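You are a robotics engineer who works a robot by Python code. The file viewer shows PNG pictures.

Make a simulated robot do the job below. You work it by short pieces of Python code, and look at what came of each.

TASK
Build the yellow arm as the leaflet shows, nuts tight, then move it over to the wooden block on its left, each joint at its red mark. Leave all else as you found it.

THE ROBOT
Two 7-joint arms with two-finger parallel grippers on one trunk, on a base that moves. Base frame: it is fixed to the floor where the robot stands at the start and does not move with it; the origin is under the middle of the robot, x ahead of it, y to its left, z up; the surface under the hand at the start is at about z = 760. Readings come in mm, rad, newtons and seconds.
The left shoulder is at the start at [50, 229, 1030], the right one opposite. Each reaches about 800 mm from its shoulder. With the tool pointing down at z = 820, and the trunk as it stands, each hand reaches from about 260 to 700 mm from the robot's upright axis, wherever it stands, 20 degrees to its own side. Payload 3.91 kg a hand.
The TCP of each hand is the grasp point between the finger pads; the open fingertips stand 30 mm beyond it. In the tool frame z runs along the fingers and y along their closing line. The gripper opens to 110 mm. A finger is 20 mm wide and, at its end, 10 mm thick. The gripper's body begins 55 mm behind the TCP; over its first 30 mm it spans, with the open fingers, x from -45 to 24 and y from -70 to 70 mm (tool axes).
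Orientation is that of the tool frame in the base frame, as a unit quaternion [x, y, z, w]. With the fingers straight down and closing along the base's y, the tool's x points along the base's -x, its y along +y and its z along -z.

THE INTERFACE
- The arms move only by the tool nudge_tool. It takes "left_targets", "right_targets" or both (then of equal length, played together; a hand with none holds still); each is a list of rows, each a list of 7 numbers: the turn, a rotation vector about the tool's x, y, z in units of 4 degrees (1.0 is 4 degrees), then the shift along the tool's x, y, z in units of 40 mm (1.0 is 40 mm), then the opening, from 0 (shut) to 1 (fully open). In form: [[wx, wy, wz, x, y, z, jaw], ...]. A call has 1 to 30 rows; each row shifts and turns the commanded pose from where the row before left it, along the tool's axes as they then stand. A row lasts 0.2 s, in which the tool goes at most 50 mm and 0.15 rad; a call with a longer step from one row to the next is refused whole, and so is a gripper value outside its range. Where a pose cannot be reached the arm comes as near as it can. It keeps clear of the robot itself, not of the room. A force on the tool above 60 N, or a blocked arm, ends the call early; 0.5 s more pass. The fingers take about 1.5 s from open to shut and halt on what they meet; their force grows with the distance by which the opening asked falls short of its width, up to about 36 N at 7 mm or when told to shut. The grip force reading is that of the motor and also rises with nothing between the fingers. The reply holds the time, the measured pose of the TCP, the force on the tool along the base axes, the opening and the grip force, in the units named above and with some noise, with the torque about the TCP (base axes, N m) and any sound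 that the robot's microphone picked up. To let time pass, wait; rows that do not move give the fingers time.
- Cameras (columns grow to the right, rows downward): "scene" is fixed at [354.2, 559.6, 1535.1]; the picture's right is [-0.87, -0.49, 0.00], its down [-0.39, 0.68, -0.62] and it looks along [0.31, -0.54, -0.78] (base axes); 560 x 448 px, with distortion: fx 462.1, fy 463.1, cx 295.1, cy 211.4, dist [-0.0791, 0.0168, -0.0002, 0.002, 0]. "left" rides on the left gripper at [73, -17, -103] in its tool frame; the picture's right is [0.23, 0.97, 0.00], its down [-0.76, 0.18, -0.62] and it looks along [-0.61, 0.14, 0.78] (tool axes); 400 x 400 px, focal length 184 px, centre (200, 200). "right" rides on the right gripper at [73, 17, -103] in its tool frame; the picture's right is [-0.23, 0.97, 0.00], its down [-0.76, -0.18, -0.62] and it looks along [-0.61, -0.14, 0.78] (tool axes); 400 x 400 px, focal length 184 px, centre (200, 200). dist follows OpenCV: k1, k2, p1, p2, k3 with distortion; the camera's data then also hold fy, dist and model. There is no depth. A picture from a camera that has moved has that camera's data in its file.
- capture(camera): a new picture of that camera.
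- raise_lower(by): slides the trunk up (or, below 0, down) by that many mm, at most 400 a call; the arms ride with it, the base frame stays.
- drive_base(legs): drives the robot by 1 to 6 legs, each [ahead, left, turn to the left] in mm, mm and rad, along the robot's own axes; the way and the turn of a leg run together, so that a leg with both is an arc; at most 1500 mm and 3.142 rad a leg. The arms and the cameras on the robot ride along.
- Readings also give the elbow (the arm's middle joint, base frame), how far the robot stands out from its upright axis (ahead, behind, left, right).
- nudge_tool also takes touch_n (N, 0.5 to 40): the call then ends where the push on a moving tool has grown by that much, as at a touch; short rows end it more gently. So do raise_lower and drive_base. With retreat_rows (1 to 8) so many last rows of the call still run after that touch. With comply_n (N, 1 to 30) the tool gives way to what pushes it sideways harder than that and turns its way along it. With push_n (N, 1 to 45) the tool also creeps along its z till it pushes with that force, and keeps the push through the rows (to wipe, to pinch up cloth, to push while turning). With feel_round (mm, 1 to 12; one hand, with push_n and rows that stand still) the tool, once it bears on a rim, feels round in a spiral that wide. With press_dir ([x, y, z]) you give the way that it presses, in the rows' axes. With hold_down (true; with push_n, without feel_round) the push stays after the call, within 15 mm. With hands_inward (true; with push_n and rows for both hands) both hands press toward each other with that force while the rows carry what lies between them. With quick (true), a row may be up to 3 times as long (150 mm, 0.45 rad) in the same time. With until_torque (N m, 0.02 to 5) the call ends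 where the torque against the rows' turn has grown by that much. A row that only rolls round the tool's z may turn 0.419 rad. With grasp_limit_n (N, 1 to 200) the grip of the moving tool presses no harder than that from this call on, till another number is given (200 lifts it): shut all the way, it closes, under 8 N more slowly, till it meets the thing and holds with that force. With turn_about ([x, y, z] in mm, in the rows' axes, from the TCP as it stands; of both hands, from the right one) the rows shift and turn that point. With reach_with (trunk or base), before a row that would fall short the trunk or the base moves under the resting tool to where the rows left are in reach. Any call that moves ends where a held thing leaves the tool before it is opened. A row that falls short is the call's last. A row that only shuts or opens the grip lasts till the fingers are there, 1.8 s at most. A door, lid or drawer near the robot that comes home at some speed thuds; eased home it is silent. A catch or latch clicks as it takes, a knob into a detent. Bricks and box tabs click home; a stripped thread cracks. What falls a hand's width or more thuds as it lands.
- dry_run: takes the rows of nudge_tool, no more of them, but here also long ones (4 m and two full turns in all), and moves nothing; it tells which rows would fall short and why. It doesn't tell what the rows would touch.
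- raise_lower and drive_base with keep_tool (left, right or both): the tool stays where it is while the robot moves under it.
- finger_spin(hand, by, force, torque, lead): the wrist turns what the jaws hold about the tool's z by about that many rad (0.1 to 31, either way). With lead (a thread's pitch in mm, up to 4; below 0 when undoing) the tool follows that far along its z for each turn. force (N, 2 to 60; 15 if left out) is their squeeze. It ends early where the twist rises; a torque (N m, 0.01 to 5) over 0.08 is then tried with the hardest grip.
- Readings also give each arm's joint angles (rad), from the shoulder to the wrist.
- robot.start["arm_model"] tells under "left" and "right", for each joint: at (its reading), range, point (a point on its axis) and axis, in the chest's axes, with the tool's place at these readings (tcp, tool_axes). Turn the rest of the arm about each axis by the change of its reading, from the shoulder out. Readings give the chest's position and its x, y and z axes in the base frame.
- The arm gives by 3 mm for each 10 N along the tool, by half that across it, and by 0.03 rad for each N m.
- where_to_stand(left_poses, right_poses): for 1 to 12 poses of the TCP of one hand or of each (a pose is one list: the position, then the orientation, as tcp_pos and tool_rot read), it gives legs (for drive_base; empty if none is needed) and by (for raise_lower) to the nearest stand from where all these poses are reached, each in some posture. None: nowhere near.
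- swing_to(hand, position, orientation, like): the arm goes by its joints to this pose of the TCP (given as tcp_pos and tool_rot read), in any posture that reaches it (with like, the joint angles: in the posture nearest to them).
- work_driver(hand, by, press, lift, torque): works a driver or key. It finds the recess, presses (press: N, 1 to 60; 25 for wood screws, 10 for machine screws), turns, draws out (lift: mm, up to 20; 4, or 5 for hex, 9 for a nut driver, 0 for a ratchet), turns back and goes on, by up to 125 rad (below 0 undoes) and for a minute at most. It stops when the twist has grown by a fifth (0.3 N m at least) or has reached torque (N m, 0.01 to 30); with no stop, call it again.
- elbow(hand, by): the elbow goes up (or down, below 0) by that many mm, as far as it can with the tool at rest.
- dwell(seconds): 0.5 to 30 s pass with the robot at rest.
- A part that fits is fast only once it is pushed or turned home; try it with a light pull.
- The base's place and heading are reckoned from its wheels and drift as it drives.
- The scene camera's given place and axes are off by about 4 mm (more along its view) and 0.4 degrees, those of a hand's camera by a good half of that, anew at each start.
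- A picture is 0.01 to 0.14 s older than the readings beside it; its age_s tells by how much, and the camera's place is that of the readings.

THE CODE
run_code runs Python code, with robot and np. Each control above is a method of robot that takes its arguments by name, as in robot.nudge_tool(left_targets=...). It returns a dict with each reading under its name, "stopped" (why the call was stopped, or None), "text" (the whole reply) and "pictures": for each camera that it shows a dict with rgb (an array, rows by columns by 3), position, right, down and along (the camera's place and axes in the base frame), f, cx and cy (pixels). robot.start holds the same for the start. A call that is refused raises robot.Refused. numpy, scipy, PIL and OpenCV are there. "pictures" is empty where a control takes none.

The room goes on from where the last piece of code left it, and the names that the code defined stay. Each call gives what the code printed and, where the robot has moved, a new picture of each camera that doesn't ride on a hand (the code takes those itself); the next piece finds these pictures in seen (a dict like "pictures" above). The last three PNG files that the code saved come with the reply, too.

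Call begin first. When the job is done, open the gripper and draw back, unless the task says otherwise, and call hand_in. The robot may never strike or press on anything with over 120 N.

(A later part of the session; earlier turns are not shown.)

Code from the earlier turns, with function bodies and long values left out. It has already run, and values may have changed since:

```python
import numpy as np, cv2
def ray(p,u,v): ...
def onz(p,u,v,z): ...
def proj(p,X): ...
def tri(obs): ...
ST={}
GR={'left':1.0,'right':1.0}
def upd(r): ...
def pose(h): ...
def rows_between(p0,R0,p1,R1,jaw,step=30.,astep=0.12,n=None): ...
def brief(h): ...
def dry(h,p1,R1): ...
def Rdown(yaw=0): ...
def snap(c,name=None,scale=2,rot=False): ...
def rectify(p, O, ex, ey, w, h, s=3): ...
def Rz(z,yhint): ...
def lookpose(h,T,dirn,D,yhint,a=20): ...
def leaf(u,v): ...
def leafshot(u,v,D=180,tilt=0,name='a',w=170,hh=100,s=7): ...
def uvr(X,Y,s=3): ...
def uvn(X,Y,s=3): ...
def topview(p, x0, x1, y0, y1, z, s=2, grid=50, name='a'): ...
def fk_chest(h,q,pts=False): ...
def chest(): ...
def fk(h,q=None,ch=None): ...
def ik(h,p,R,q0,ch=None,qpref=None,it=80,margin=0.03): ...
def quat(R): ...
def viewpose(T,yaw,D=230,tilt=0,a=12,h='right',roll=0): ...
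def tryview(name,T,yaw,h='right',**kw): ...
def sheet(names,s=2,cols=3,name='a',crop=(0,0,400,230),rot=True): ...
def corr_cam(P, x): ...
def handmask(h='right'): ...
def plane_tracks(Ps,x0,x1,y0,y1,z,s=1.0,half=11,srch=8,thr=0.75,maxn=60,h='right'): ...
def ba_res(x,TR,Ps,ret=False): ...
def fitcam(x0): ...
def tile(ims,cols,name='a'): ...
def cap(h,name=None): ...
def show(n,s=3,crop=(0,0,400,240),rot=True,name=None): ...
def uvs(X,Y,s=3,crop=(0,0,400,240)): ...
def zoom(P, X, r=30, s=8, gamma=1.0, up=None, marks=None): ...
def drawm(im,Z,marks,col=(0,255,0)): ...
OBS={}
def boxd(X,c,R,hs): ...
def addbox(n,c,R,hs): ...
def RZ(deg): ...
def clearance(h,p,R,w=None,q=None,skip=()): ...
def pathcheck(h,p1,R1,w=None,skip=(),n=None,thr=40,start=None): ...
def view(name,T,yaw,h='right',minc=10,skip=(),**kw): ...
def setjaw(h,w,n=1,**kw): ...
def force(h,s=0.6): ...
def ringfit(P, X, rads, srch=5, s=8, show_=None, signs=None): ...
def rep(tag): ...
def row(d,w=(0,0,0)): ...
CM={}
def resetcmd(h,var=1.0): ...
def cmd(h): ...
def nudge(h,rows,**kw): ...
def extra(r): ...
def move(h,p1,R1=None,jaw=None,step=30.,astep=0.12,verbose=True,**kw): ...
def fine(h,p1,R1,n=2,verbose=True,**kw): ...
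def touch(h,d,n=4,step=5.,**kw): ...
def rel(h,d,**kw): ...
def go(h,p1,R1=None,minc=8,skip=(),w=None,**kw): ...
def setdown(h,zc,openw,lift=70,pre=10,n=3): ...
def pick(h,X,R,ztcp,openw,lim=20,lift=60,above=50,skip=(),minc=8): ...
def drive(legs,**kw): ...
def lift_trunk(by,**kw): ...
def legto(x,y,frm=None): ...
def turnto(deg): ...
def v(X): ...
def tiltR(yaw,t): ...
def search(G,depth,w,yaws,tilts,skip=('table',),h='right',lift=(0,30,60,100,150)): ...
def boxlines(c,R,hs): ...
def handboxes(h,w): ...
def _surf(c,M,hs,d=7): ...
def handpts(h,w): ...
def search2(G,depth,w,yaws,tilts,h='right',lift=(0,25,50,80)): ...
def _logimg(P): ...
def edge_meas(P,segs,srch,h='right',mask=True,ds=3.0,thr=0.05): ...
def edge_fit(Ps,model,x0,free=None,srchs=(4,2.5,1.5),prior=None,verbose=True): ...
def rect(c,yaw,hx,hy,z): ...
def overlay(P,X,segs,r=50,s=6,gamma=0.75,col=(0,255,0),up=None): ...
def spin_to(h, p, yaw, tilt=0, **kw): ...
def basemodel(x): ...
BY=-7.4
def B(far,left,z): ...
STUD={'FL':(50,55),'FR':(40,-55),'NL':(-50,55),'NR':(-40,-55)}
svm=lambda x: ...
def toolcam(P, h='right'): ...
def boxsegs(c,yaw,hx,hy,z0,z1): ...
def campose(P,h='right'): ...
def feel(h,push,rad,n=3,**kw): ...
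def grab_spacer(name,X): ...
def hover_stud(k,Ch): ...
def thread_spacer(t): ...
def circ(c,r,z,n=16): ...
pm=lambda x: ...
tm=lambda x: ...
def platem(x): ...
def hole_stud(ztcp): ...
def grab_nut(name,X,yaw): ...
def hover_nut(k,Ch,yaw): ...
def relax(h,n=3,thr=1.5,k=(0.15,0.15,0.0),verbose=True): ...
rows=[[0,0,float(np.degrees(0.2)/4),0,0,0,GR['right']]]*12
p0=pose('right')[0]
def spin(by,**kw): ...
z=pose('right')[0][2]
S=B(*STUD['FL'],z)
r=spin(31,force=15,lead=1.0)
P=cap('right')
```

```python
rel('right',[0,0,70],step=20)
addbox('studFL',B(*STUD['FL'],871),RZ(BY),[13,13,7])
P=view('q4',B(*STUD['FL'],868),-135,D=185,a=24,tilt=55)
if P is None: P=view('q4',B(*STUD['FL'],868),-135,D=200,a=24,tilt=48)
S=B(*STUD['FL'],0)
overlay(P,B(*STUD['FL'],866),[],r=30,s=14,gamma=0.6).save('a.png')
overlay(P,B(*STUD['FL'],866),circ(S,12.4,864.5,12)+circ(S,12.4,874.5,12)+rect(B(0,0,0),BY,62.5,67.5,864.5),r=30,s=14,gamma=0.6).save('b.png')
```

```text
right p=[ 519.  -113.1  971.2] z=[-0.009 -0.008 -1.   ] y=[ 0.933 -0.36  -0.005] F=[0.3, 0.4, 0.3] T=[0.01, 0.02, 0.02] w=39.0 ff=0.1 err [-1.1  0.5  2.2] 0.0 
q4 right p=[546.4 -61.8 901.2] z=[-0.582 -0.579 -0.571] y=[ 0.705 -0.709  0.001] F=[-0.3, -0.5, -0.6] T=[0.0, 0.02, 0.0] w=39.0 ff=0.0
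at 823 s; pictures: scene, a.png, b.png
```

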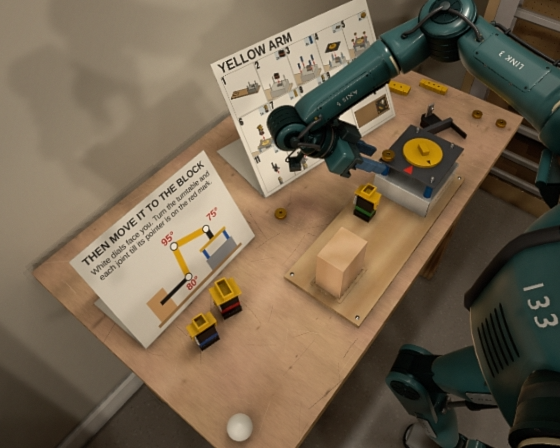

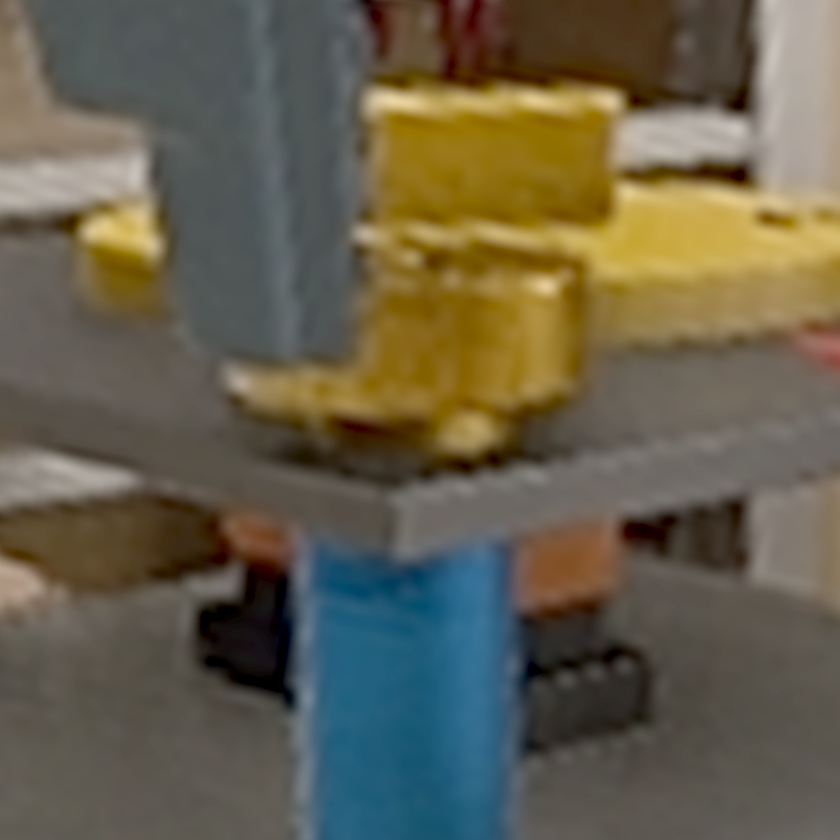

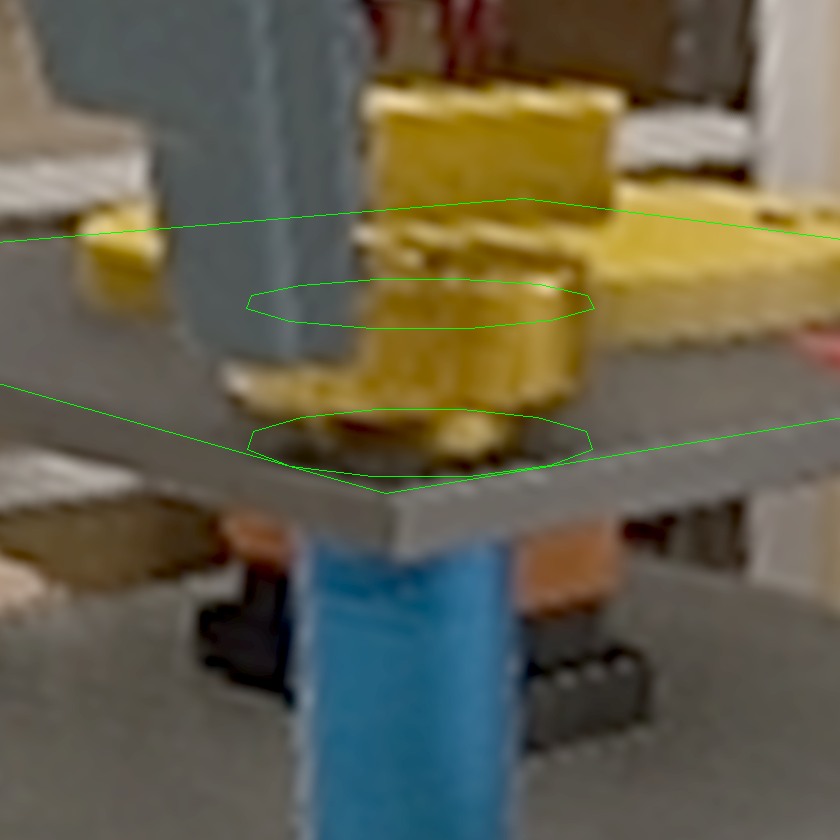

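```python
def start_nut(k,t,d,yaw):
    R=Rdown(yaw); t1=t-[1,-0.8,0]+ (d+[1,-0.8,0])*0.5
    go('right',t1+[0,0,5],R,step=10,verbose=False); fine('right',t1+[0,0,5],R,verbose=False)
    r=touch('right',[0,0,-14],n=2.5,step=0.8)
    zb=pose('right')[0][2]-33; print('nut bottom',zb)
    if zb>873.6:
        r=feel('right',5,2.5); zb=pose('right')[0][2]-33; print('nut bottom',zb)
        if zb>873.6: raise RuntimeError('nut not on the tip')
    relax('right',n=4,k=(0.25,0.25,0))
    rows=[[0,0,float(np.degrees(0.2)/4),0,0,0,GR['right']]]*12
    for i in range(2):
        p0=pose('right')[0]
        r=nudge('right',rows,push_n=3,until_torque=0.25); print(r['stopped'],brief('right'),extra(r),pose('right')[0]-p0,ST['right_joint angles'][6])
        relax('right',n=4,k=(0.25,0.25,0.25*i))
    r=touch('right',[0,0,3.5],n=3,step=0.5)
    if not r['stopped']: raise RuntimeError('thread not caught')
    relax('right',n=2,k=(0.25,0.25,0.25))
go('right',B(80,110,980),Rdown(-150),verbose=False)
Ch,i1,i2=grab_nut('nut2',[683,54],-160)
go('right',[560,-60,965],Rdown(-120),verbose=False)
t,d,P,i3=hover_nut('NR',Ch,-30)
print(ST['right_joint angles'])
tile([i1,i2,i3],3)
```

```text
right p=[682.4  56.  960.3] z=[ 0.004  0.003 -1.   ] y=[ 0.343 -0.939 -0.001] F=[0.9, -0.5, 0.5] T=[0.0, -0.02, 0.0] w=42.1 ff=0.0 err [-0.6  2.   0.3] 0.26 
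nut at [676.8  51.5 770. ]
touch none moved [  0.5   0.5 -42. ] right p=[676.7  51.1 792.5] z=[ 0.004  0.003 -1.   ] y=[ 0.343 -0.939 -0.001] F=[0.0, 0.2, -0.3] T=[-0.02, 0.04, 0.0] w=40.2 ff=0.1 
fine right p=[676.7  51.1 792.5] z=[ 0.004  0.003 -1.   ] y=[ 0.343 -0.939 -0.001] F=[0.0, 0.2, -0.3] T=[-0.02, 0.04, 0.0] w=40.2 ff=0.1 err [-0.1 -0.4 -0.5] 0.26
jaw right p=[677.   50.9 793.1] z=[ 0.004  0.003 -1.   ] y=[ 0.343 -0.939 -0.001] F=[0.4, -0.2, 0.3] T=[0.01, -0.01, -0.01] w=23.4 ff=21.0 
right p=[677.3  50.6 958.2] z=[-0.002 -0.    -1.   ] y=[ 0.341 -0.94  -0.   ] F=[-0.8, 0.3, -0.4] T=[0.01, 0.0, -0.02] w=23.4 ff=21.6 err [ 0.5 -0.8  0.3] 0.18 
in hand [ 0.8    0.6   22.882]
right p=[ 416.4 -210.4  959.4] z=[ 0.001  0.004 -1.   ] y=[0.499 0.867 0.004] F=[0.7, 0.0, -0.8] T=[0.0, 0.01, -0.03] w=23.4 ff=20.9 err [-0.8  0.5  0. ] 0.25 
fine right p=[ 416.6 -210.2  945.5] z=[-0.001  0.004 -1.   ] y=[0.499 0.867 0.003] F=[0.6, 0.7, -0.3] T=[0.01, 0.0, 0.0] w=23.4 ff=21.1 err [-0.6  0.7  0.1] 0.27
stud rel. to nut (tool) [ 0.5 -0.3] base [-0.583 -0.01   0.   ]
[2.005, 1.934, -1.897, 2.22, -1.639, 1.728, -2.264]
at 842 s; pictures: scene, a.png
```

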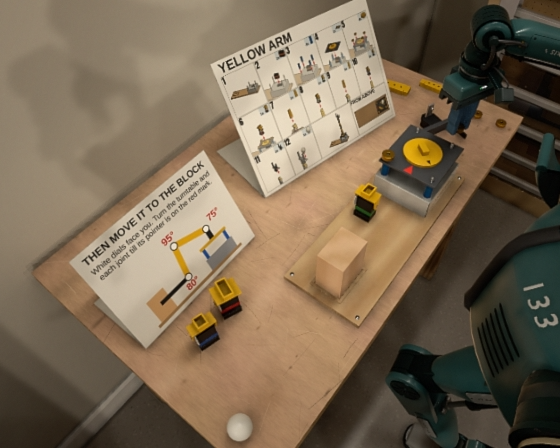

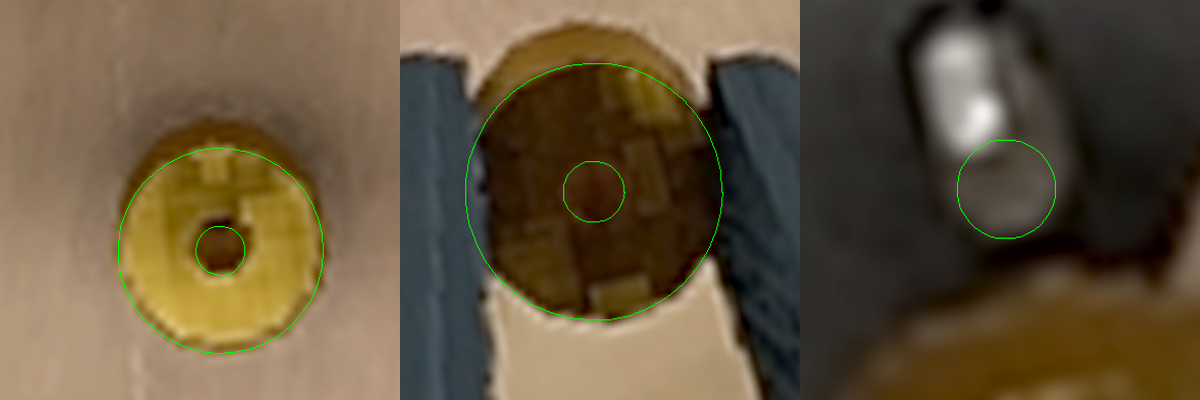

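```python
start_nut('NR',t,d,-30)
print(pose('right')[0]-B(*STUD['NR'],0))
```

```text
Traceback (most recent call last):
  File "code101", line 2, in <module>
    start_nut('NR',t,d,-30)
    ~~~~~~~~~^^^^^^^^^^^^^^
  File "code100", line 4, in start_nut
    go('right',t1+[0,0,5],R,step=10,verbose=False); fine('right',t1+[0,0,5],R,verbose=False)
    ~~^^^^^^^^^^^^^^^^^^^^^^^^^^^^^^^^^^^^^^^^^^^^
RuntimeError: too close {'studNR': (7, 'finger', np.float64(1.0)), 'plate': (18, 'finger', np.float64(1.0)), 'disc': (17, 'finger', np.float64(1.0))}
at 842 s; pictures: none, as the robot has not moved
```

```python
for k in ('NR','FR','NL'): OBS.pop('stud'+k)
start_nut('NR',t,d,-30)
print(pose('right')[0]-B(*STUD['NR'],0))
```

```text
touch stopped in row 14 (right hand): the force on the tool change moved [  0.5   0.6 -10.1] right p=[ 416.9 -209.8  903.4] z=[-0.001  0.002 -1.   ] y=[0.5   0.866 0.001] F=[0.2, 0.6, -0.1] T=[0.04, 0.03, -0.03] w=23.4 ff=21.1 
nut bottom 870.4
relax [ 0.1 -0.2  0.4] [ 0.03  0.04 -0.01] [ 416.9 -209.8  903.4]
None right p=[ 414.6 -209.7  903.3] z=[-0.006  0.001 -1.   ] y=[ 0.215 -0.977 -0.003] F=[-3.3, 0.1, 0.2] T=[0.01, -0.02, 0.03] w=23.4 ff=21.3  [-2.3  0.1 -0.1] 0.143
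relax [-1.1  2.6 -0.2] [-0.02  0.01  0.  ] [ 414.6 -209.7  903.3]
None right p=[ 415.7 -209.3  903.3] z=[ 0.004  0.    -1.   ] y=[-0.817  0.577 -0.004] F=[5.0, 2.8, 2.1] T=[0.07, 0.03, 0.05] w=23.5 ff=20.8  [1.1 0.4 0. ] 2.55
relax [0.1 0.2 0. ] [ 0.04 -0.04 -0.01] [ 415.8 -209.2  903.3]
touch stopped in row 6 (right hand): the force on the tool changed moved [0. 0. 0.] right p=[ 415.8 -209.2  903.3] z=[-0.001 -0.003 -1.   ] y=[-0.817  0.577 -0.001] F=[-0.4, 0.3, 0.0] T=[0.02, -0.07, 0.03] w=23.4 ff=20.9 
relax [-0.5  0.1  0.3] [ 0.04 -0.08 -0.02] [ 415.8 -209.2  903.3]
[  0.251   0.49  903.3  ]
at 863 s; pictures: scene
```

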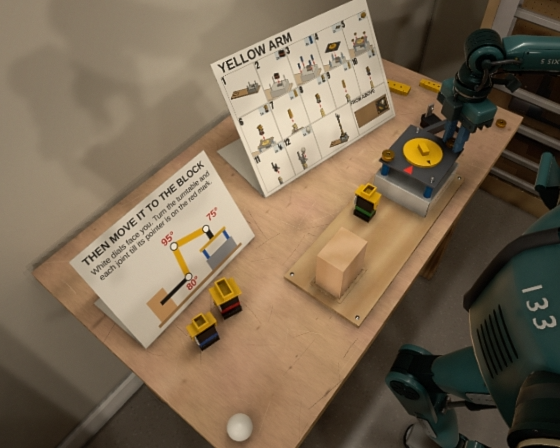

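```python
setjaw('right',34); rel('right',[0,0,60],step=20); setjaw('right',110)
addbox('studNR',B(*STUD['NR'],873),RZ(BY),[13,13,9]); addbox('claw',[480,-380,785],RZ(0),[65,65,25])
go('right',B(-20,-120,960),Rdown(-270),verbose=False)
P=view('q5',B(*STUD['NR'],868),-270,D=185,a=24,tilt=55)
S=B(*STUD['NR'],0)
i1=overlay(P,B(*STUD['NR'],868),[],r=25,s=14,gamma=0.6)
i2=overlay(P,B(*STUD['FL'],868),[],r=25,s=14,gamma=0.6)
tile([i1,i2],2)
go('right',B(-20,-140,980),Rdown(-250),verbose=False)
go('right',[390,-380,960],Rdown(-130),verbose=False)
P=view('q6',[400,-476,765],-100,D=200,a=26,tilt=35)
if P: tile([overlay(P,[400,-476,765],[],r=25,s=14,gamma=0.6),overlay(P,[340,-470,765],[],r=25,s=14,gamma=0.6)],2,'b')
```

```text
jaw right p=[ 415.9 -209.3  903.3] z=[-0.001 -0.003 -1.   ] y=[-0.817  0.577 -0.001] F=[0.0, -0.3, 0.0] T=[0.02, -0.03, -0.01] w=34.0 ff=0.0 
right p=[ 416.7 -208.5  963.6] z=[-0.001 -0.003 -1.   ] y=[-0.817  0.577 -0.001] F=[-0.3, 0.5, 0.3] T=[-0.01, 0.04, 0.01] w=34.0 ff=0.0 err [0.9 0.7 0.3] 0.0 
jaw right p=[ 416.7 -208.5  963.8] z=[-0.001 -0.003 -1.   ] y=[-0.817  0.577 -0.001] F=[-0.6, 0.1, 0.1] T=[-0.01, -0.01, -0.01] w=109.7 ff=0.0 
q5 right p=[ 432.8 -264.5  904.2] z=[-0.003  0.82  -0.572] y=[-1.    -0.001  0.003] F=[0.1, 0.6, -0.5] T=[0.02, 0.01, 0.0] w=109.7 ff=0.0
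q6 NOT DONE [ 392.991 -417.852  819.46 ] too close {'table': (29, 'finger', np.float64(1.0)), 'claw': (-12, 'finger', np.float64(1.0))}
at 877 s; pictures: scene, a.png
```

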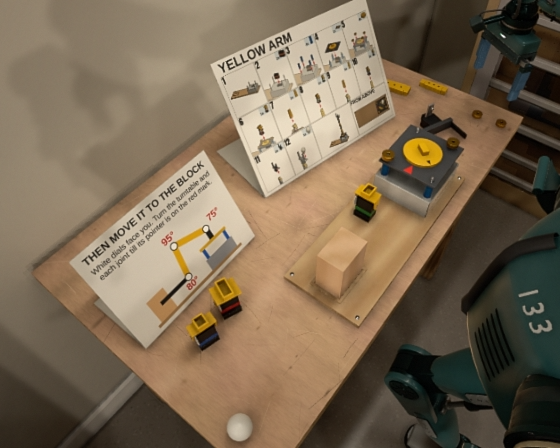

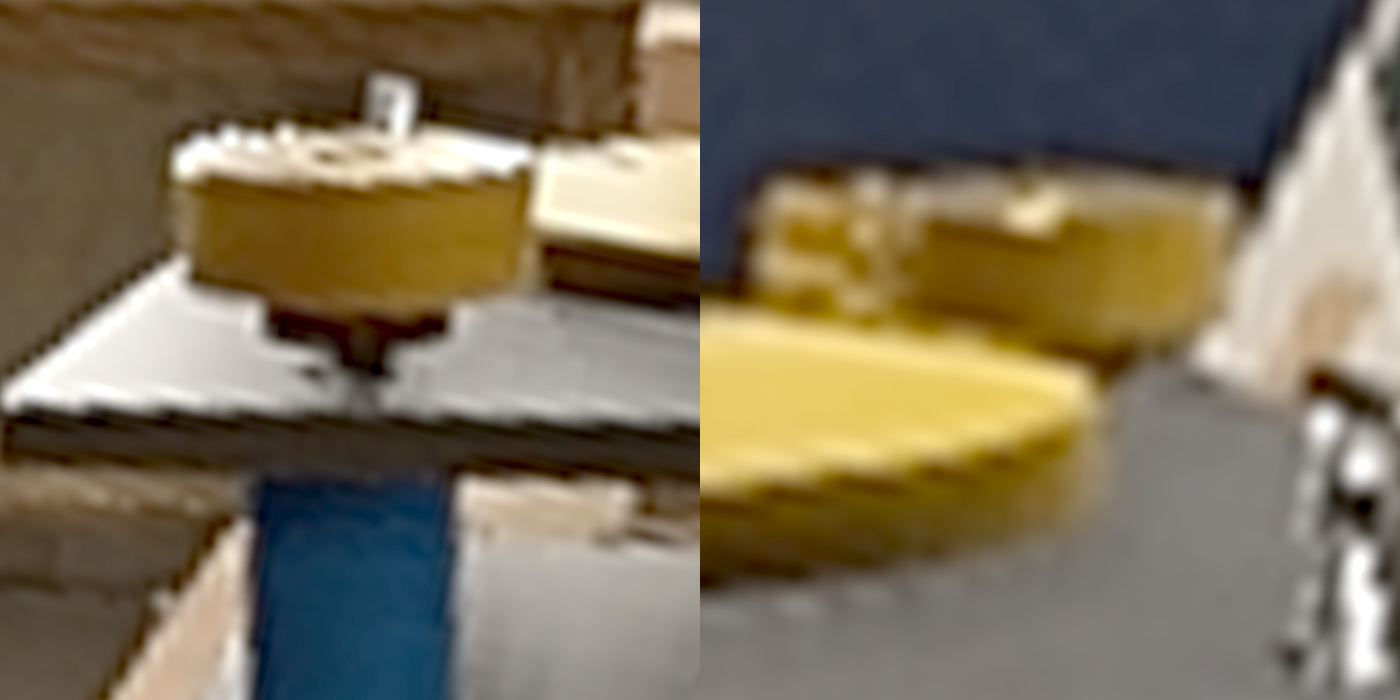

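```python
def run_down(k,yaw,z=907):
    S=B(*STUD[k],z); OBS.pop('stud'+k,None)
    spin_to('right',S+[0,0,50],yaw,jaw=34/110)
    go('right',S+[0,0,15],Rdown(yaw),verbose=False); fine('right',S+[0,0,15],Rdown(yaw),verbose=False)
    r=touch('right',[0,0,-15],n=3,step=3); assert not r['stopped']
    r=spin(31,force=15,lead=0.8)
    return r
r=run_down('NR',-110)
```

```text
right p=[ 414.7 -210.8  958. ] z=[-0.001  0.002 -1.   ] y=[ 0.939 -0.343 -0.002] F=[-0.4, 0.3, 0.0] T=[0.0, 0.0, 0.02] w=50.6 ff=0.0 err [-0.8 -1.1  1. ] 0.12 
touch none moved [ -0.3   1.2 -15. ] right p=[ 415.7 -209.2  907.1] z=[ 0.  0. -1.] y=[ 0.939 -0.343  0.   ] F=[0.3, -0.4, -0.3] T=[-0.01, -0.02, -0.03] w=34.8 ff=0.2 
spin None moved [ 0.5 -1.  -3.1] right p=[ 416.2 -210.2  904. ] z=[-0.002 -0.01  -1.   ] y=[-0.758  0.652 -0.005] F=[0.0, 0.1, -0.4] T=[0.02, 0.01, -0.02] w=39.5 ff=0.1 2.628 t 940.9 fingers rolled: 19.199 | strokes: 7
at 941 s; pictures: scene
```

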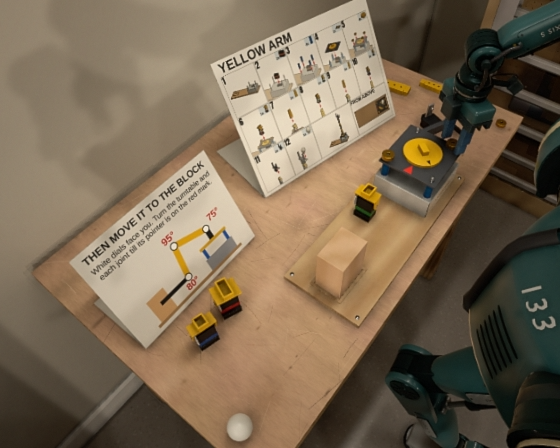

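```python
def rollrows(ang,per):
    n=int(np.ceil(abs(ang)/per)); return [[0,0,float(np.degrees(ang/n)/4),0,0,0,GR['right']]]*n
def yaw_now():
    R=pose('right')[1]; return np.degrees(np.arctan2(-R[0,1],R[1,1]))
def regrip(k,yaw,z=899.5,lim=200):
    S=B(*STUD[k],z)
    setjaw('right',30.5)
    d=(yaw-yaw_now()+20)%360-20
    p=pose('right')[0]
    if d>100: move('right',[S[0],S[1],p[2]],Rdown(yaw-d/2),astep=0.14,verbose=False)
    move('right',[S[0],S[1],p[2]],Rdown(yaw),astep=0.14,verbose=False)
    fine('right',S,Rdown(yaw),verbose=False)
    setjaw('right',0,grasp_limit_n=lim); relax('right',n=3,k=(0.22,0.22,0.22),thr=2.5)
def stroke(ang,tq,per=0.15):
    y0=yaw_now(); r=nudge('right',rollrows(ang,per),until_torque=tq); F,T=force('right',0.6)
    print('stroke',(r['stopped'] or '')[:70],'turned',round((y0-yaw_now()+20)%360-20,1),'F',F,'T',T,'w',ST['right_grip_width'],extra(r)); return r
for i in range(4):
    regrip('NR',-73); r=stroke(2.1,0.12)
    if r['stopped']: break
```

```text
jaw right p=[ 416.2 -210.2  904. ] z=[ 0.001 -0.011 -1.   ] y=[-0.761  0.649 -0.007] F=[0.0, 0.5, 0.0] T=[-0.03, 0.01, 0.02] w=30.0 ff=0.1 
jaw right p=[ 415.1 -208.4  899.4] z=[ 0.001  0.002 -1.   ] y=[0.957 0.29  0.002] F=[-0.2, 0.5, -0.1] T=[0.02, 0.01, -0.03] w=24.4 ff=36.8 
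relax [ 0.9 -0.3 -0.5] [ 0.02 -0.01  0.  ] [ 415.1 -208.4  899.4]
stroke stopped in row 6 (right hand): the torque grew by the amount asked; th turned 36.9 F [ 0.4 -0.2 -0.2] T [ 0.01 -0.02 -0.03] w 23.1
at 954 s; pictures: scene
```

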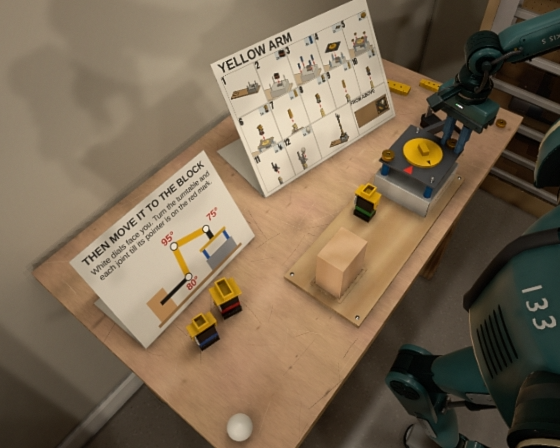

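```python
def tighten(tmax,n=20,deg=4):
    y0=yaw_now()
    for i in range(n):
        r=nudge('right',[[0,0,deg/4,0,0,0,GR['right']]]+[[0,0,0,0,0,0,GR['right']]]*3)
        T=ST['right_wrist_torque']; print(round((y0-yaw_now()+20)%360-20,1),'T',T,'F',ST['right_contact_force'],'w',ST['right_grip_width'],extra(r))
        if T[2]>tmax or r['stopped']: break
tighten(0.42)
```

```text
3.8 T [0.01, -0.03, 0.09] F [0.0, -0.4, 0.8] w 23.1 
7.8 T [0.0, 0.04, 0.09] F [-1.2, -1.1, 0.3] w 23.1 
12.0 T [-0.01, -0.01, 0.07] F [-0.4, -0.9, 0.9] w 23.0 
15.8 T [-0.01, 0.01, 0.08] F [0.0, 0.6, 0.4] w 23.0 
19.8 T [0.01, 0.01, 0.07] F [0.4, -0.2, 0.1] w 23.0 
23.8 T [0.0, 0.02, 0.04] F [0.3, -0.7, 0.6] w 23.0 
28.1 T [0.0, 0.06, 0.08] F [2.8, -1.8, 0.1] w 23.0 
31.7 T [0.02, -0.05, 0.04] F [1.1, -0.2, 0.2] w 23.0 
35.7 T [0.0, 0.02, 0.09] F [0.9, -1.8, 0.4] w 23.0 
39.9 T [-0.05, 0.02, 0.12] F [0.4, 0.3, 0.6] w 23.0 
44.0 T [-0.01, 0.02, 0.09] F [1.2, -1.7, 0.1] w 23.0 
47.6 T [0.03, 0.0, 0.13] F [0.8, -3.1, 0.4] w 23.0 
51.8 T [0.06, 0.07, 0.09] F [1.0, -1.7, 3.0] w 23.0 
55.9 T [0.05, 0.03, 0.08] F [1.9, -3.5, -0.7] w 23.0 
59.9 T [0.02, 0.02, 0.05] F [0.7, -0.8, 0.8] w 23.0 
63.6 T [-0.01, -0.02, 0.1] F [-0.2, -0.4, 1.3] w 23.0 
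67.7 T [0.0, -0.03, 0.09] F [-0.4, -1.0, -0.5] w 23.0 
71.6 T [-0.03, -0.01, 0.11] F [0.1, -0.4, -0.2] w 23.0 
75.7 T [-0.17, -0.02, 0.07] F [-0.2, 0.4, -0.7] w 23.0 
79.8 T [0.02, 0.01, 0.13] F [0.3, -0.3, -0.6] w 23.0
at 972 s; pictures: scene
```

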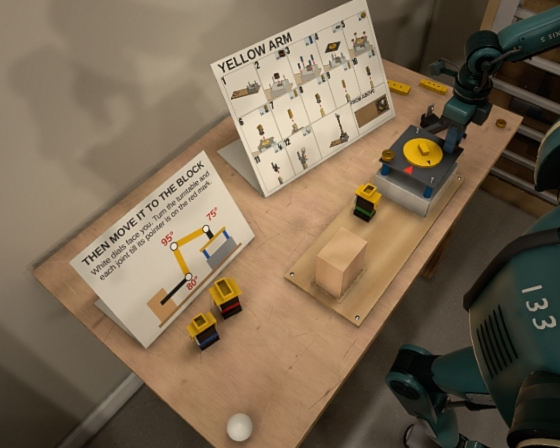

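```python
for i in range(4):
    regrip('NR',-73); r=stroke(2.1,0.25,per=0.1)
    if r['stopped']: break
```

```text
jaw right p=[ 416.7 -210.2  899.3] z=[ 0.002  0.002 -1.   ] y=[-0.171 -0.985 -0.002] F=[0.0, -1.0, 0.2] T=[0.0, -0.04, 0.02] w=30.3 ff=0.0 
jaw right p=[ 415.  -209.3  900.3] z=[-0.     0.003 -1.   ] y=[0.957 0.291 0.   ] F=[2.1, 1.0, -0.4] T=[0.04, -0.12, 0.03] w=24.5 ff=36.0 
relax [ 1.2 -0.1  0.1] [ 0.02 -0.05  0.04] [ 415.  -209.3  900.3]
stroke stopped in row 10 (right hand): the torque grew by the amount asked; t turned 50.0 F [ 0.5 -1.3  1.2] T [ 0.02  0.   -0.04] w 24.5
at 982 s; pictures: scene
```

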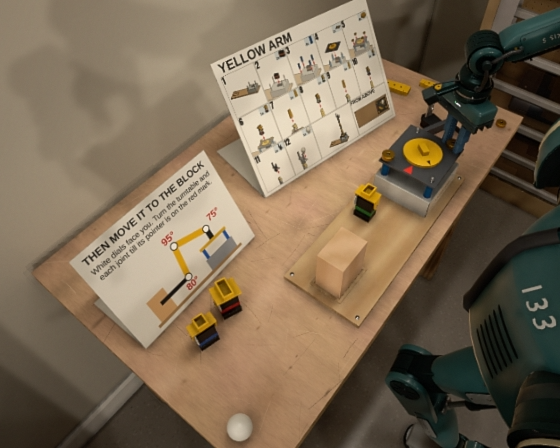

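```python
P0=cap('right')
tighten(0.55,n=16,deg=3)
P=cap('right'); tile([zoom(toolcam(a),[0,0,25],r=22,s=14,gamma=0.55,up=[0,0,-1])[0] for a in(P0,P)],2)
```

```text
2.5 T [-0.04, 0.02, 0.12] F [0.0, -0.2, 0.0] w 24.5 
5.4 T [0.0, -0.01, 0.12] F [0.0, -1.3, 0.5] w 24.5 
8.5 T [-0.05, 0.03, 0.14] F [0.6, -1.2, -0.3] w 24.5 
11.3 T [0.01, -0.01, 0.16] F [-0.9, -0.2, -0.2] w 24.5 
14.5 T [-0.04, -0.02, 0.04] F [2.4, 2.9, -3.1] w 24.5 
17.6 T [-0.01, -0.02, 0.16] F [-0.6, 1.1, -4.1] w 24.5 
20.4 T [-0.02, 0.01, 0.11] F [-1.2, 1.1, 0.4] w 24.5 
23.3 T [0.02, 0.02, 0.19] F [3.4, -0.8, 0.1] w 24.5 
26.1 T [-0.01, -0.1, 0.12] F [1.9, 2.2, -0.8] w 25.1 
29.7 T [0.0, 0.01, 0.14] F [-0.4, -0.1, -0.2] w 25.1 
32.5 T [0.02, -0.03, 0.1] F [-0.1, 0.6, 0.2] w 24.7 
35.5 T [0.01, 0.03, 0.13] F [-0.3, 1.2, -1.1] w 24.6 
38.3 T [0.03, -0.04, 0.08] F [2.9, -0.7, -0.3] w 24.3 
41.5 T [-0.04, -0.01, 0.03] F [-0.7, -0.2, -0.6] w 24.2 
44.8 T [0.07, 0.01, -0.06] F [1.6, -2.8, -0.3] w 23.9 
48.0 T [0.07, 0.01, -0.08] F [0.5, 0.8, 0.0] w 23.4
at 997 s; pictures: scene, a.png
```

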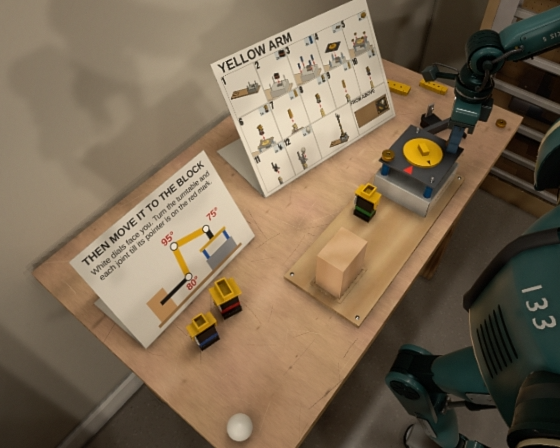

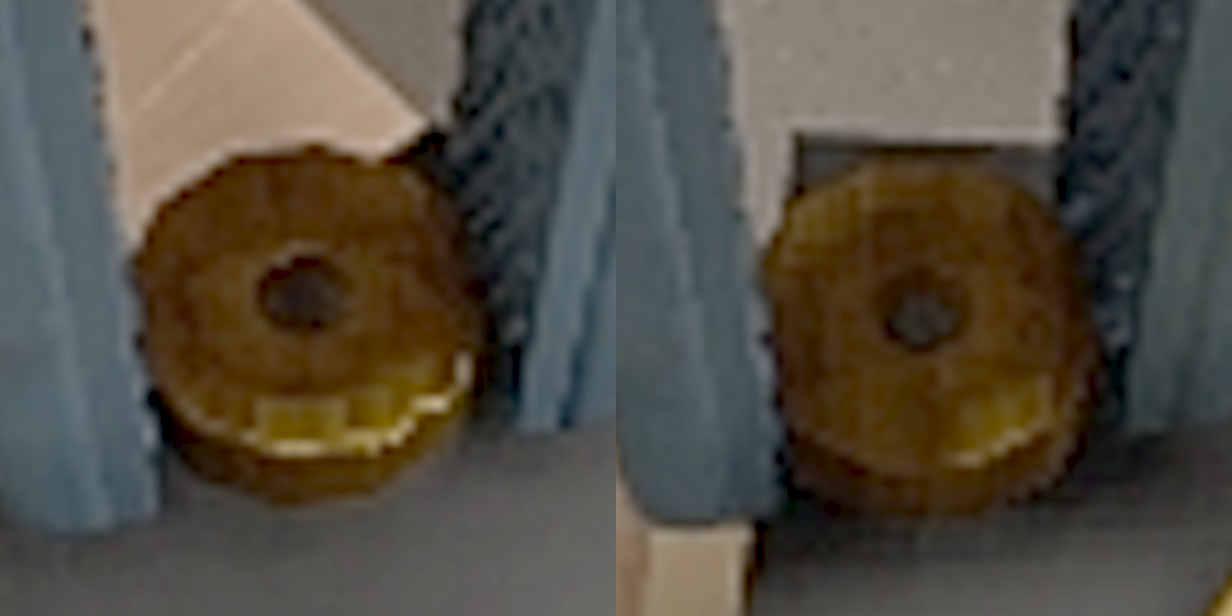

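```python
relax('right',n=2,k=(0.22,0.22,0.22),thr=2.5)
for tq in (0.3,0.4,0.5):
    r=stroke(0.3,tq,per=0.06)
    print(yaw_now())
```

```text
relax [ 0.2  0.2 -0.1] [-0.01  0.   -0.06] [ 414.8 -209.9  901.4]
stroke stopped in row 3 (right hand): the torque grew by the amount asked; th turned 4.5 F [0.2 0.1 0.1] T [-0.01  0.01 -0.06] w 23.1 
-175.41424024515737
stroke stopped in row 5 (right hand): the torque grew by the amount asked; th turned 14.5 F [-0.1 -0.3  0.3] T [ 0.08 -0.03  0.  ] w 23.2 
170.1301853760925
stroke stopped in row 3 (right hand): the torque grew by the amount asked; th turned 1.5 F [-1.  -0.6  0.6] T [-0.03  0.06  0.03] w 23.5 
168.6355833623586
at 1004 s; pictures: scene
```

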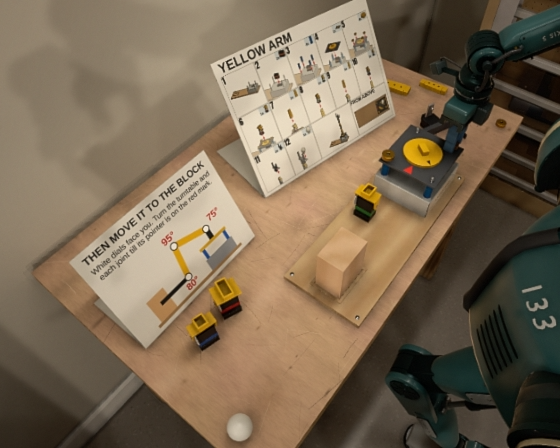

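```python
r=stroke(0.3,0.55,per=0.05)
setjaw('right',31); rel('right',[0,0,55],step=20)
addbox('studNR',B(*STUD['NR'],871),RZ(BY),[13,13,7]); OBS.pop('studFL',None)
spin_to('right',B(*STUD['FL'],955),-80)
go('right',B(*STUD['FL'],915),Rdown(-80),verbose=False); fine('right',B(*STUD['FL'],915),Rdown(-80),verbose=False)
r=touch('right',[0,0,-15],n=3,step=3); assert not r['stopped']
setjaw('right',0,grasp_limit_n=200); relax('right',n=3,k=(0.22,0.22,0.22),thr=2.5)
for i in range(5):
    r=stroke(0.35,0.5,per=0.06)
```

```text
stroke  turned 16.8 F [-1.1 -0.1  3.6] T [ 0.05 -0.03  0.2 ] w 24.5 
jaw right p=[ 416.7 -210.4  898.9] z=[ 0.007 -0.004 -1.   ] y=[-0.475 -0.88  -0.   ] F=[0.6, 0.0, 0.1] T=[-0.01, 0.02, 0.03] w=30.7 ff=0.0 
right p=[ 414.7 -209.2  952.6] z=[ 0.006 -0.008 -1.   ] y=[-0.475 -0.88   0.004] F=[-0.1, 0.4, -0.1] T=[-0.01, 0.0, -0.01] w=30.7 ff=0.0 err [-0.6  0.4 -3.7] 0.34 
right p=[ 519.7 -113.   954.8] z=[-0.002  0.001 -1.   ] y=[ 0.985  0.17  -0.001] F=[0.7, 1.2, 1.2] T=[-0.03, 0.03, 0.05] w=30.7 ff=0.0 err [ 0.7 -0.8 -0.2] 0.22 
touch none moved [ -0.2   0.  -15.1] right p=[ 519.4 -112.2  899.7] z=[ 0.001  0.002 -1.   ] y=[0.986 0.169 0.002] F=[0.1, -0.3, -0.8] T=[0.0, -0.03, -0.02] w=30.7 ff=0.0 
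jaw right p=[ 519.2 -112.2  899.7] z=[ 0.  0. -1.] y=[0.984 0.178 0.   ] F=[0.1, -0.2, 0.5] T=[0.07, 0.02, -0.03] w=24.5 ff=36.0 
relax [-1.1  0.7  0.7] [ 0.02  0.03 -0.01] [ 519.2 -112.2  899.7]
stroke  turned 20.2 F [0.1 0.5 0.1] T [-0.01 -0.01  0.11] w 24.7 
stroke  turned 20.0 F [ 0.2 -0.9  0.5] T [ 0.01  0.04 -0.01] w 24.0 
stroke  turned 20.0 F [ 2.2 -2.5 -0.4] T [0.06 0.04 0.16] w 23.2 
stroke  turned 20.0 F [ 3.  -2.  -0.4] T [ 0.12 -0.12  0.2 ] w 23.3 
stroke  turned 19.3 F [ 0.7  0.7 -0.1] T [-0.07  0.09  0.47] w 23.4
at 1031 s; pictures: scene
```

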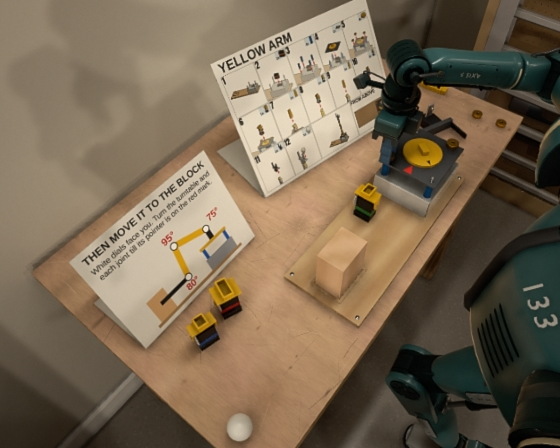

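```python
tighten(0.55,n=3,deg=3)
setjaw('right',31); resetcmd('right'); rel('right',[0,0,60],step=20)
addbox('studFL',B(*STUD['FL'],871),RZ(BY),[13,13,7])
go('right',[430,-330,960],Rdown(-150),verbose=False)
OBS.pop('claw'); addbox('claw',[485,-378,775],RZ(-30),[62,45,15]); addbox('clawb',[520,-392,790],RZ(-30),[8,10,22])
Ch,i1,i2=grab_nut('nut3',[403,-476],-150)
go('right',[450,-300,965],Rdown(-100),verbose=False)
t,d,P,i3=hover_nut('FR',Ch,-25)
print(ST['right_joint angles'])
tile([i1,i2,i3],3)
```

```text
3.1 T [-0.17, -0.03, 0.44] F [0.7, -1.6, 2.7] w 23.5 
6.0 T [0.0, -0.05, 0.43] F [3.0, -2.5, 0.2] w 24.2 
9.3 T [0.06, -0.02, 0.4] F [0.7, -2.3, -0.1] w 24.5 
jaw right p=[ 519.3 -111.2  901. ] z=[ 0.004 -0.002 -1.   ] y=[-0.157 -0.988  0.002] F=[0.0, 0.0, -0.6] T=[0.01, 0.01, -0.03] w=31.5 ff=0.0 
right p=[ 518.5 -112.9  959.5] z=[ 0.006 -0.004 -1.   ] y=[-0.159 -0.987  0.004] F=[-0.6, -0.3, 0.2] T=[0.03, 0.0, 0.03] w=31.5 ff=0.0 err [-0.8 -1.7 -1.5] 0.2 
right p=[ 401.  -474.2  958.2] z=[-0.002  0.006 -1.   ] y=[ 0.5   -0.866 -0.006] F=[-0.3, 0.1, 0.4] T=[0.0, 0.03, 0.0] w=42.6 ff=0.0 err [-2.   1.8 -1.8] 0.34 
nut at [ 404.5 -473.3  770. ]
touch none moved [  0.1   2.5 -39.8] right p=[ 405.2 -472.1  793.6] z=[-0.003  0.003 -1.   ] y=[ 0.5   -0.866 -0.004] F=[0.1, -0.1, 0.7] T=[0.0, 0.0, -0.01] w=40.2 ff=0.1 
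fine right p=[ 405.3 -473.6  793.7] z=[-0.003  0.003 -1.   ] y=[ 0.5   -0.866 -0.004] F=[0.7, -0.3, 0.6] T=[0.01, -0.01, -0.01] w=40.2 ff=0.1 err [ 0.8 -0.3  0.7] 0.26
jaw right p=[ 405.1 -473.4  793.6] z=[ 0.001 -0.004 -1.   ] y=[ 0.499 -0.867  0.004] F=[-0.1, 0.3, -0.2] T=[0.01, -0.02, -0.02] w=23.4 ff=22.9 
right p=[ 406.2 -473.9  959.4] z=[ 0.001 -0.004 -1.   ] y=[ 0.497 -0.868  0.004] F=[-0.3, 0.2, 0.0] T=[-0.03, 0.0, -0.01] w=23.3 ff=22.7 err [ 1.7 -0.6  1.4] 0.31 
in hand [-0.6 -0.2 23. ]
right p=[ 495.5 -221.4  959. ] z=[ 0.001 -0.004 -1.   ] y=[ 0.42   0.908 -0.003] F=[-0.2, 0.4, -0.6] T=[0.01, -0.01, 0.02] w=23.3 ff=22.6 err [ 0.2 -0.9 -0.5] 0.31 
fine right p=[ 495.3 -220.6  944.7] z=[ 0.004  0.001 -1.   ] y=[0.42  0.908 0.003] F=[-0.6, 0.0, 0.7] T=[0.01, 0.02, -0.01] w=23.3 ff=22.6 err [-0.  -0.1 -0.8] 0.31
stud rel. to nut (tool) [1.5 0.5] base [-1.148  1.087  0.   ]
[0.677, 1.707, -0.744, 1.963, -1.497, 1.471, -2.358]
at 1055 s; pictures: scene, a.png
```

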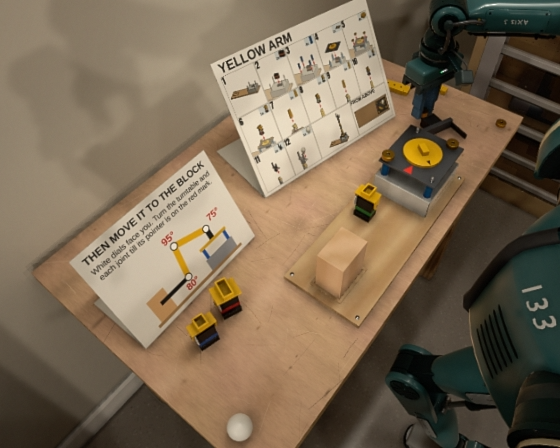

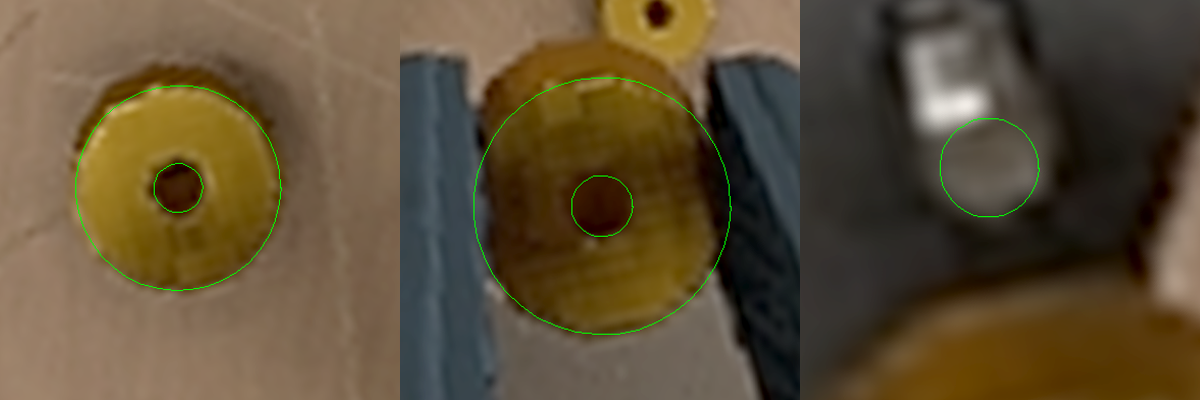

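```python
start_nut('FR',t,d,-25)
setjaw('right',34); rel('right',[0,0,30],step=15)
r=run_down('FR',-110)
```

```text
touch stopped in row 6 (right hand): the force on the tool changed moved [-0.2  1.1 -2.7] right p=[ 495.2 -218.4  911.9] z=[ 0.003 -0.003 -1.   ] y=[ 0.42   0.908 -0.001] F=[-0.7, -1.4, 1.2] T=[-0.01, 0.01, 0.0] w=23.3 ff=22.6 
nut bottom 878.9
feel stopped in row 3 (right hand): it sank and bears again, or is held from two sides; the commanded pose is now the measured one moved [-1.3 -2.5 -7.9] right p=[ 493.9 -220.9  904. ] z=[ 0.     0.002 -1.   ] y=[0.422 0.907 0.002] F=[-0.8, 0.3, -0.5] T=[-0.02, -0.01, -0.05] w=23.3 ff=23.0 the right tool went since the first touch: [-0.5, -0.9, -6.6]
nut bottom 871.0
relax [ 0.4  0.7 -0.6] [-0.01 -0.05 -0.01] [ 493.9 -220.9  904. ]
None right p=[ 495.1 -220.7  903.4] z=[-0.     0.002 -1.   ] y=[ 0.293 -0.956 -0.002] F=[2.3, 0.7, 2.2] T=[0.02, -0.02, 0.02] w=23.3 ff=23.0  [ 1.2  0.2 -0.6] 0.059
relax [ 0.4 -0.3  2.3] [ 0.02 -0.03 -0.05] [ 495.2 -220.7  903.4]
None right p=[ 495.  -220.7  904. ] z=[-0.002 -0.001 -1.   ] y=[-0.866  0.5    0.001] F=[-0.1, -2.3, 3.4] T=[0.0, -0.07, 0.04] w=23.3 ff=22.8  [-0.2  0.   0.6] 2.452
relax [-0.6  0.7 -0.1] [ 0.01 -0.03 -0.01] [ 495.  -220.8  904. ]
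touch stopped in row 4 (right hand): the force on the tool changed moved [0. 0. 0.] right p=[ 495.  -220.8  904. ] z=[-0.003 -0.002 -1.   ] y=[-0.866  0.5    0.002] F=[-0.3, 0.6, -1.4] T=[-0.02, 0.01, -0.01] w=23.3 ff=22.1 
relax [-0.4  0.   1.1] [ 0.03 -0.01 -0.05] [ 495.  -220.8  904. ]
jaw right p=[ 495.  -220.8  904.1] z=[-0.003 -0.002 -1.   ] y=[-0.866  0.5    0.002] F=[0.1, -0.1, -0.2] T=[0.01, 0.01, 0.02] w=34.3 ff=0.1 
right p=[ 494.6 -220.3  934.5] z=[-0.003 -0.002 -1.   ] y=[-0.866  0.5    0.002] F=[-0.2, -0.5, -0.3] T=[0.01, -0.01, 0.02] w=34.3 ff=0.0 err [-0.4  0.5  0.5] 0.0 
right p=[ 495.  -220.4  957.4] z=[ 0.005  0.003 -1.   ] y=[ 0.941 -0.339  0.003] F=[0.2, 0.9, 0.4] T=[-0.01, -0.04, -0.04] w=34.3 ff=0.0 err [ 0.1 -0.4  0.4] 0.4 
   near {'disc': (32, 'finger', np.float64(0.08))}
touch none moved [ -0.7  -0.1 -16.5] right p=[ 494.2 -221.1  906. ] z=[ 0.001  0.006 -1.   ] y=[ 0.94  -0.341 -0.001] F=[1.0, -0.3, 0.3] T=[0.03, 0.02, 0.06] w=34.3 ff=0.1 
spin None moved [ 0.3  1.  -2.1] right p=[ 494.5 -220.1  903.9] z=[ 0.001 -0.002 -1.   ] y=[-0.765  0.644 -0.002] F=[0.7, -0.7, 0.5] T=[-0.01, -0.01, 0.01] w=38.6 ff=0.1 2.623 t 1147.4 fingers rolled: 19.199 | strokes: 7
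at 1147 s; pictures: scene
```

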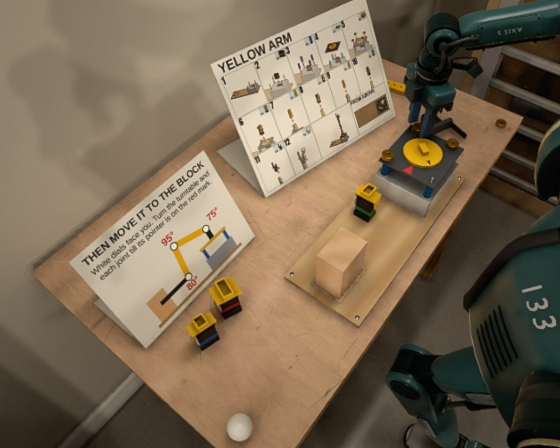

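```python
def finish(k,yaw,maxstrokes=6):
    for s in range(maxstrokes):
        regrip(k,yaw); log=[]; peak=0; done=False
        for i in range(15):
            r=nudge('right',[[0,0,1.0,0,0,0,0]]*2)
            T=ST['right_wrist_torque'][2]; w=ST['right_grip_width']; log.append((T,w)); peak=max(peak,T)
            if extra(r) or r['stopped']: print(extra(r),r['stopped'])
            if peak>0.33 and w>24.2 or T>0.6: done=True; break
        print(log)
        if done: return True
    return False
print(finish('FR',-181))
```

```text
jaw right p=[ 494.5 -220.1  903.9] z=[ 0.001 -0.002 -1.   ] y=[-0.765  0.644 -0.002] F=[-0.4, 0.1, 0.0] T=[0.01, -0.02, -0.04] w=31.3 ff=0.1 
jaw right p=[ 494.3 -220.4  900.1] z=[ 0.006 -0.    -1.   ] y=[-0.02 -1.   -0.  ] F=[-0.3, -2.7, 0.3] T=[-0.01, -0.06, -0.03] w=23.1 ff=35.9 
relax [ 0.1 -0.7  0. ] [-0.03 -0.05 -0.01] [ 494.3 -220.4  900.1]
[(0.03, 23.0), (0.05, 23.0), (0.04, 23.0), (0.0, 23.0), (0.0, 23.0), (0.03, 23.0), (0.03, 23.0), (0.05, 23.0), (0.04, 23.0), (0.05, 23.0), (0.12, 23.0), (0.09, 23.0), (0.03, 23.0), (0.09, 23.0), (0.12, 23.0)]
jaw right p=[ 494.5 -219.3  899.1] z=[ 0.003 -0.001 -1.   ] y=[-0.858  0.514 -0.003] F=[-0.1, -0.6, 0.2] T=[-0.02, 0.01, 0.0] w=30.2 ff=0.1 
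jaw right p=[ 495.9 -219.6  898.6] z=[-0.002  0.004 -1.   ] y=[-0.018 -1.    -0.004] F=[-0.6, -0.6, 0.1] T=[-0.06, 0.0, 0.01] w=24.5 ff=36.2 
relax [ 0.6 -0.6  0.2] [-0.03 -0.01  0.  ] [ 495.9 -219.6  898.6]
[(0.17, 24.5), (0.18, 24.5), (0.17, 24.5), (0.17, 24.5), (0.23, 24.5), (0.13, 24.5), (0.24, 24.5), (0.29, 24.5), (0.29, 24.5), (0.24, 24.7), (0.15, 24.7), (0.06, 24.0), (0.05, 23.2), (0.33, 23.1), (0.33, 23.2)]
jaw right p=[ 494.6 -220.4  899.3] z=[ 0.001  0.003 -1.   ] y=[-0.855  0.519  0.001] F=[0.3, 0.4, 0.3] T=[0.02, 0.01, -0.02] w=29.9 ff=0.0 
jaw right p=[ 495.  -221.9  900.3] z=[-0.    -0.002 -1.   ] y=[-0.02  -1.     0.002] F=[-0.5, 1.1, 0.6] T=[0.09, -0.04, -0.01] w=25.0 ff=36.1 
relax [-0.2  1.7 -0.3] [ 0.06 -0.02  0.04] [ 495.  -221.9  900.3]
[(0.3, 24.9), (0.13, 24.6), (-0.03, 23.6), (0.29, 23.2), (0.36, 23.2), (0.37, 23.3), (0.36, 23.3), (0.44, 23.3), (0.47, 23.3), (0.57, 23.3), (0.5, 23.8), (0.37, 24.3)]
True
at 1202 s; pictures: scene
```

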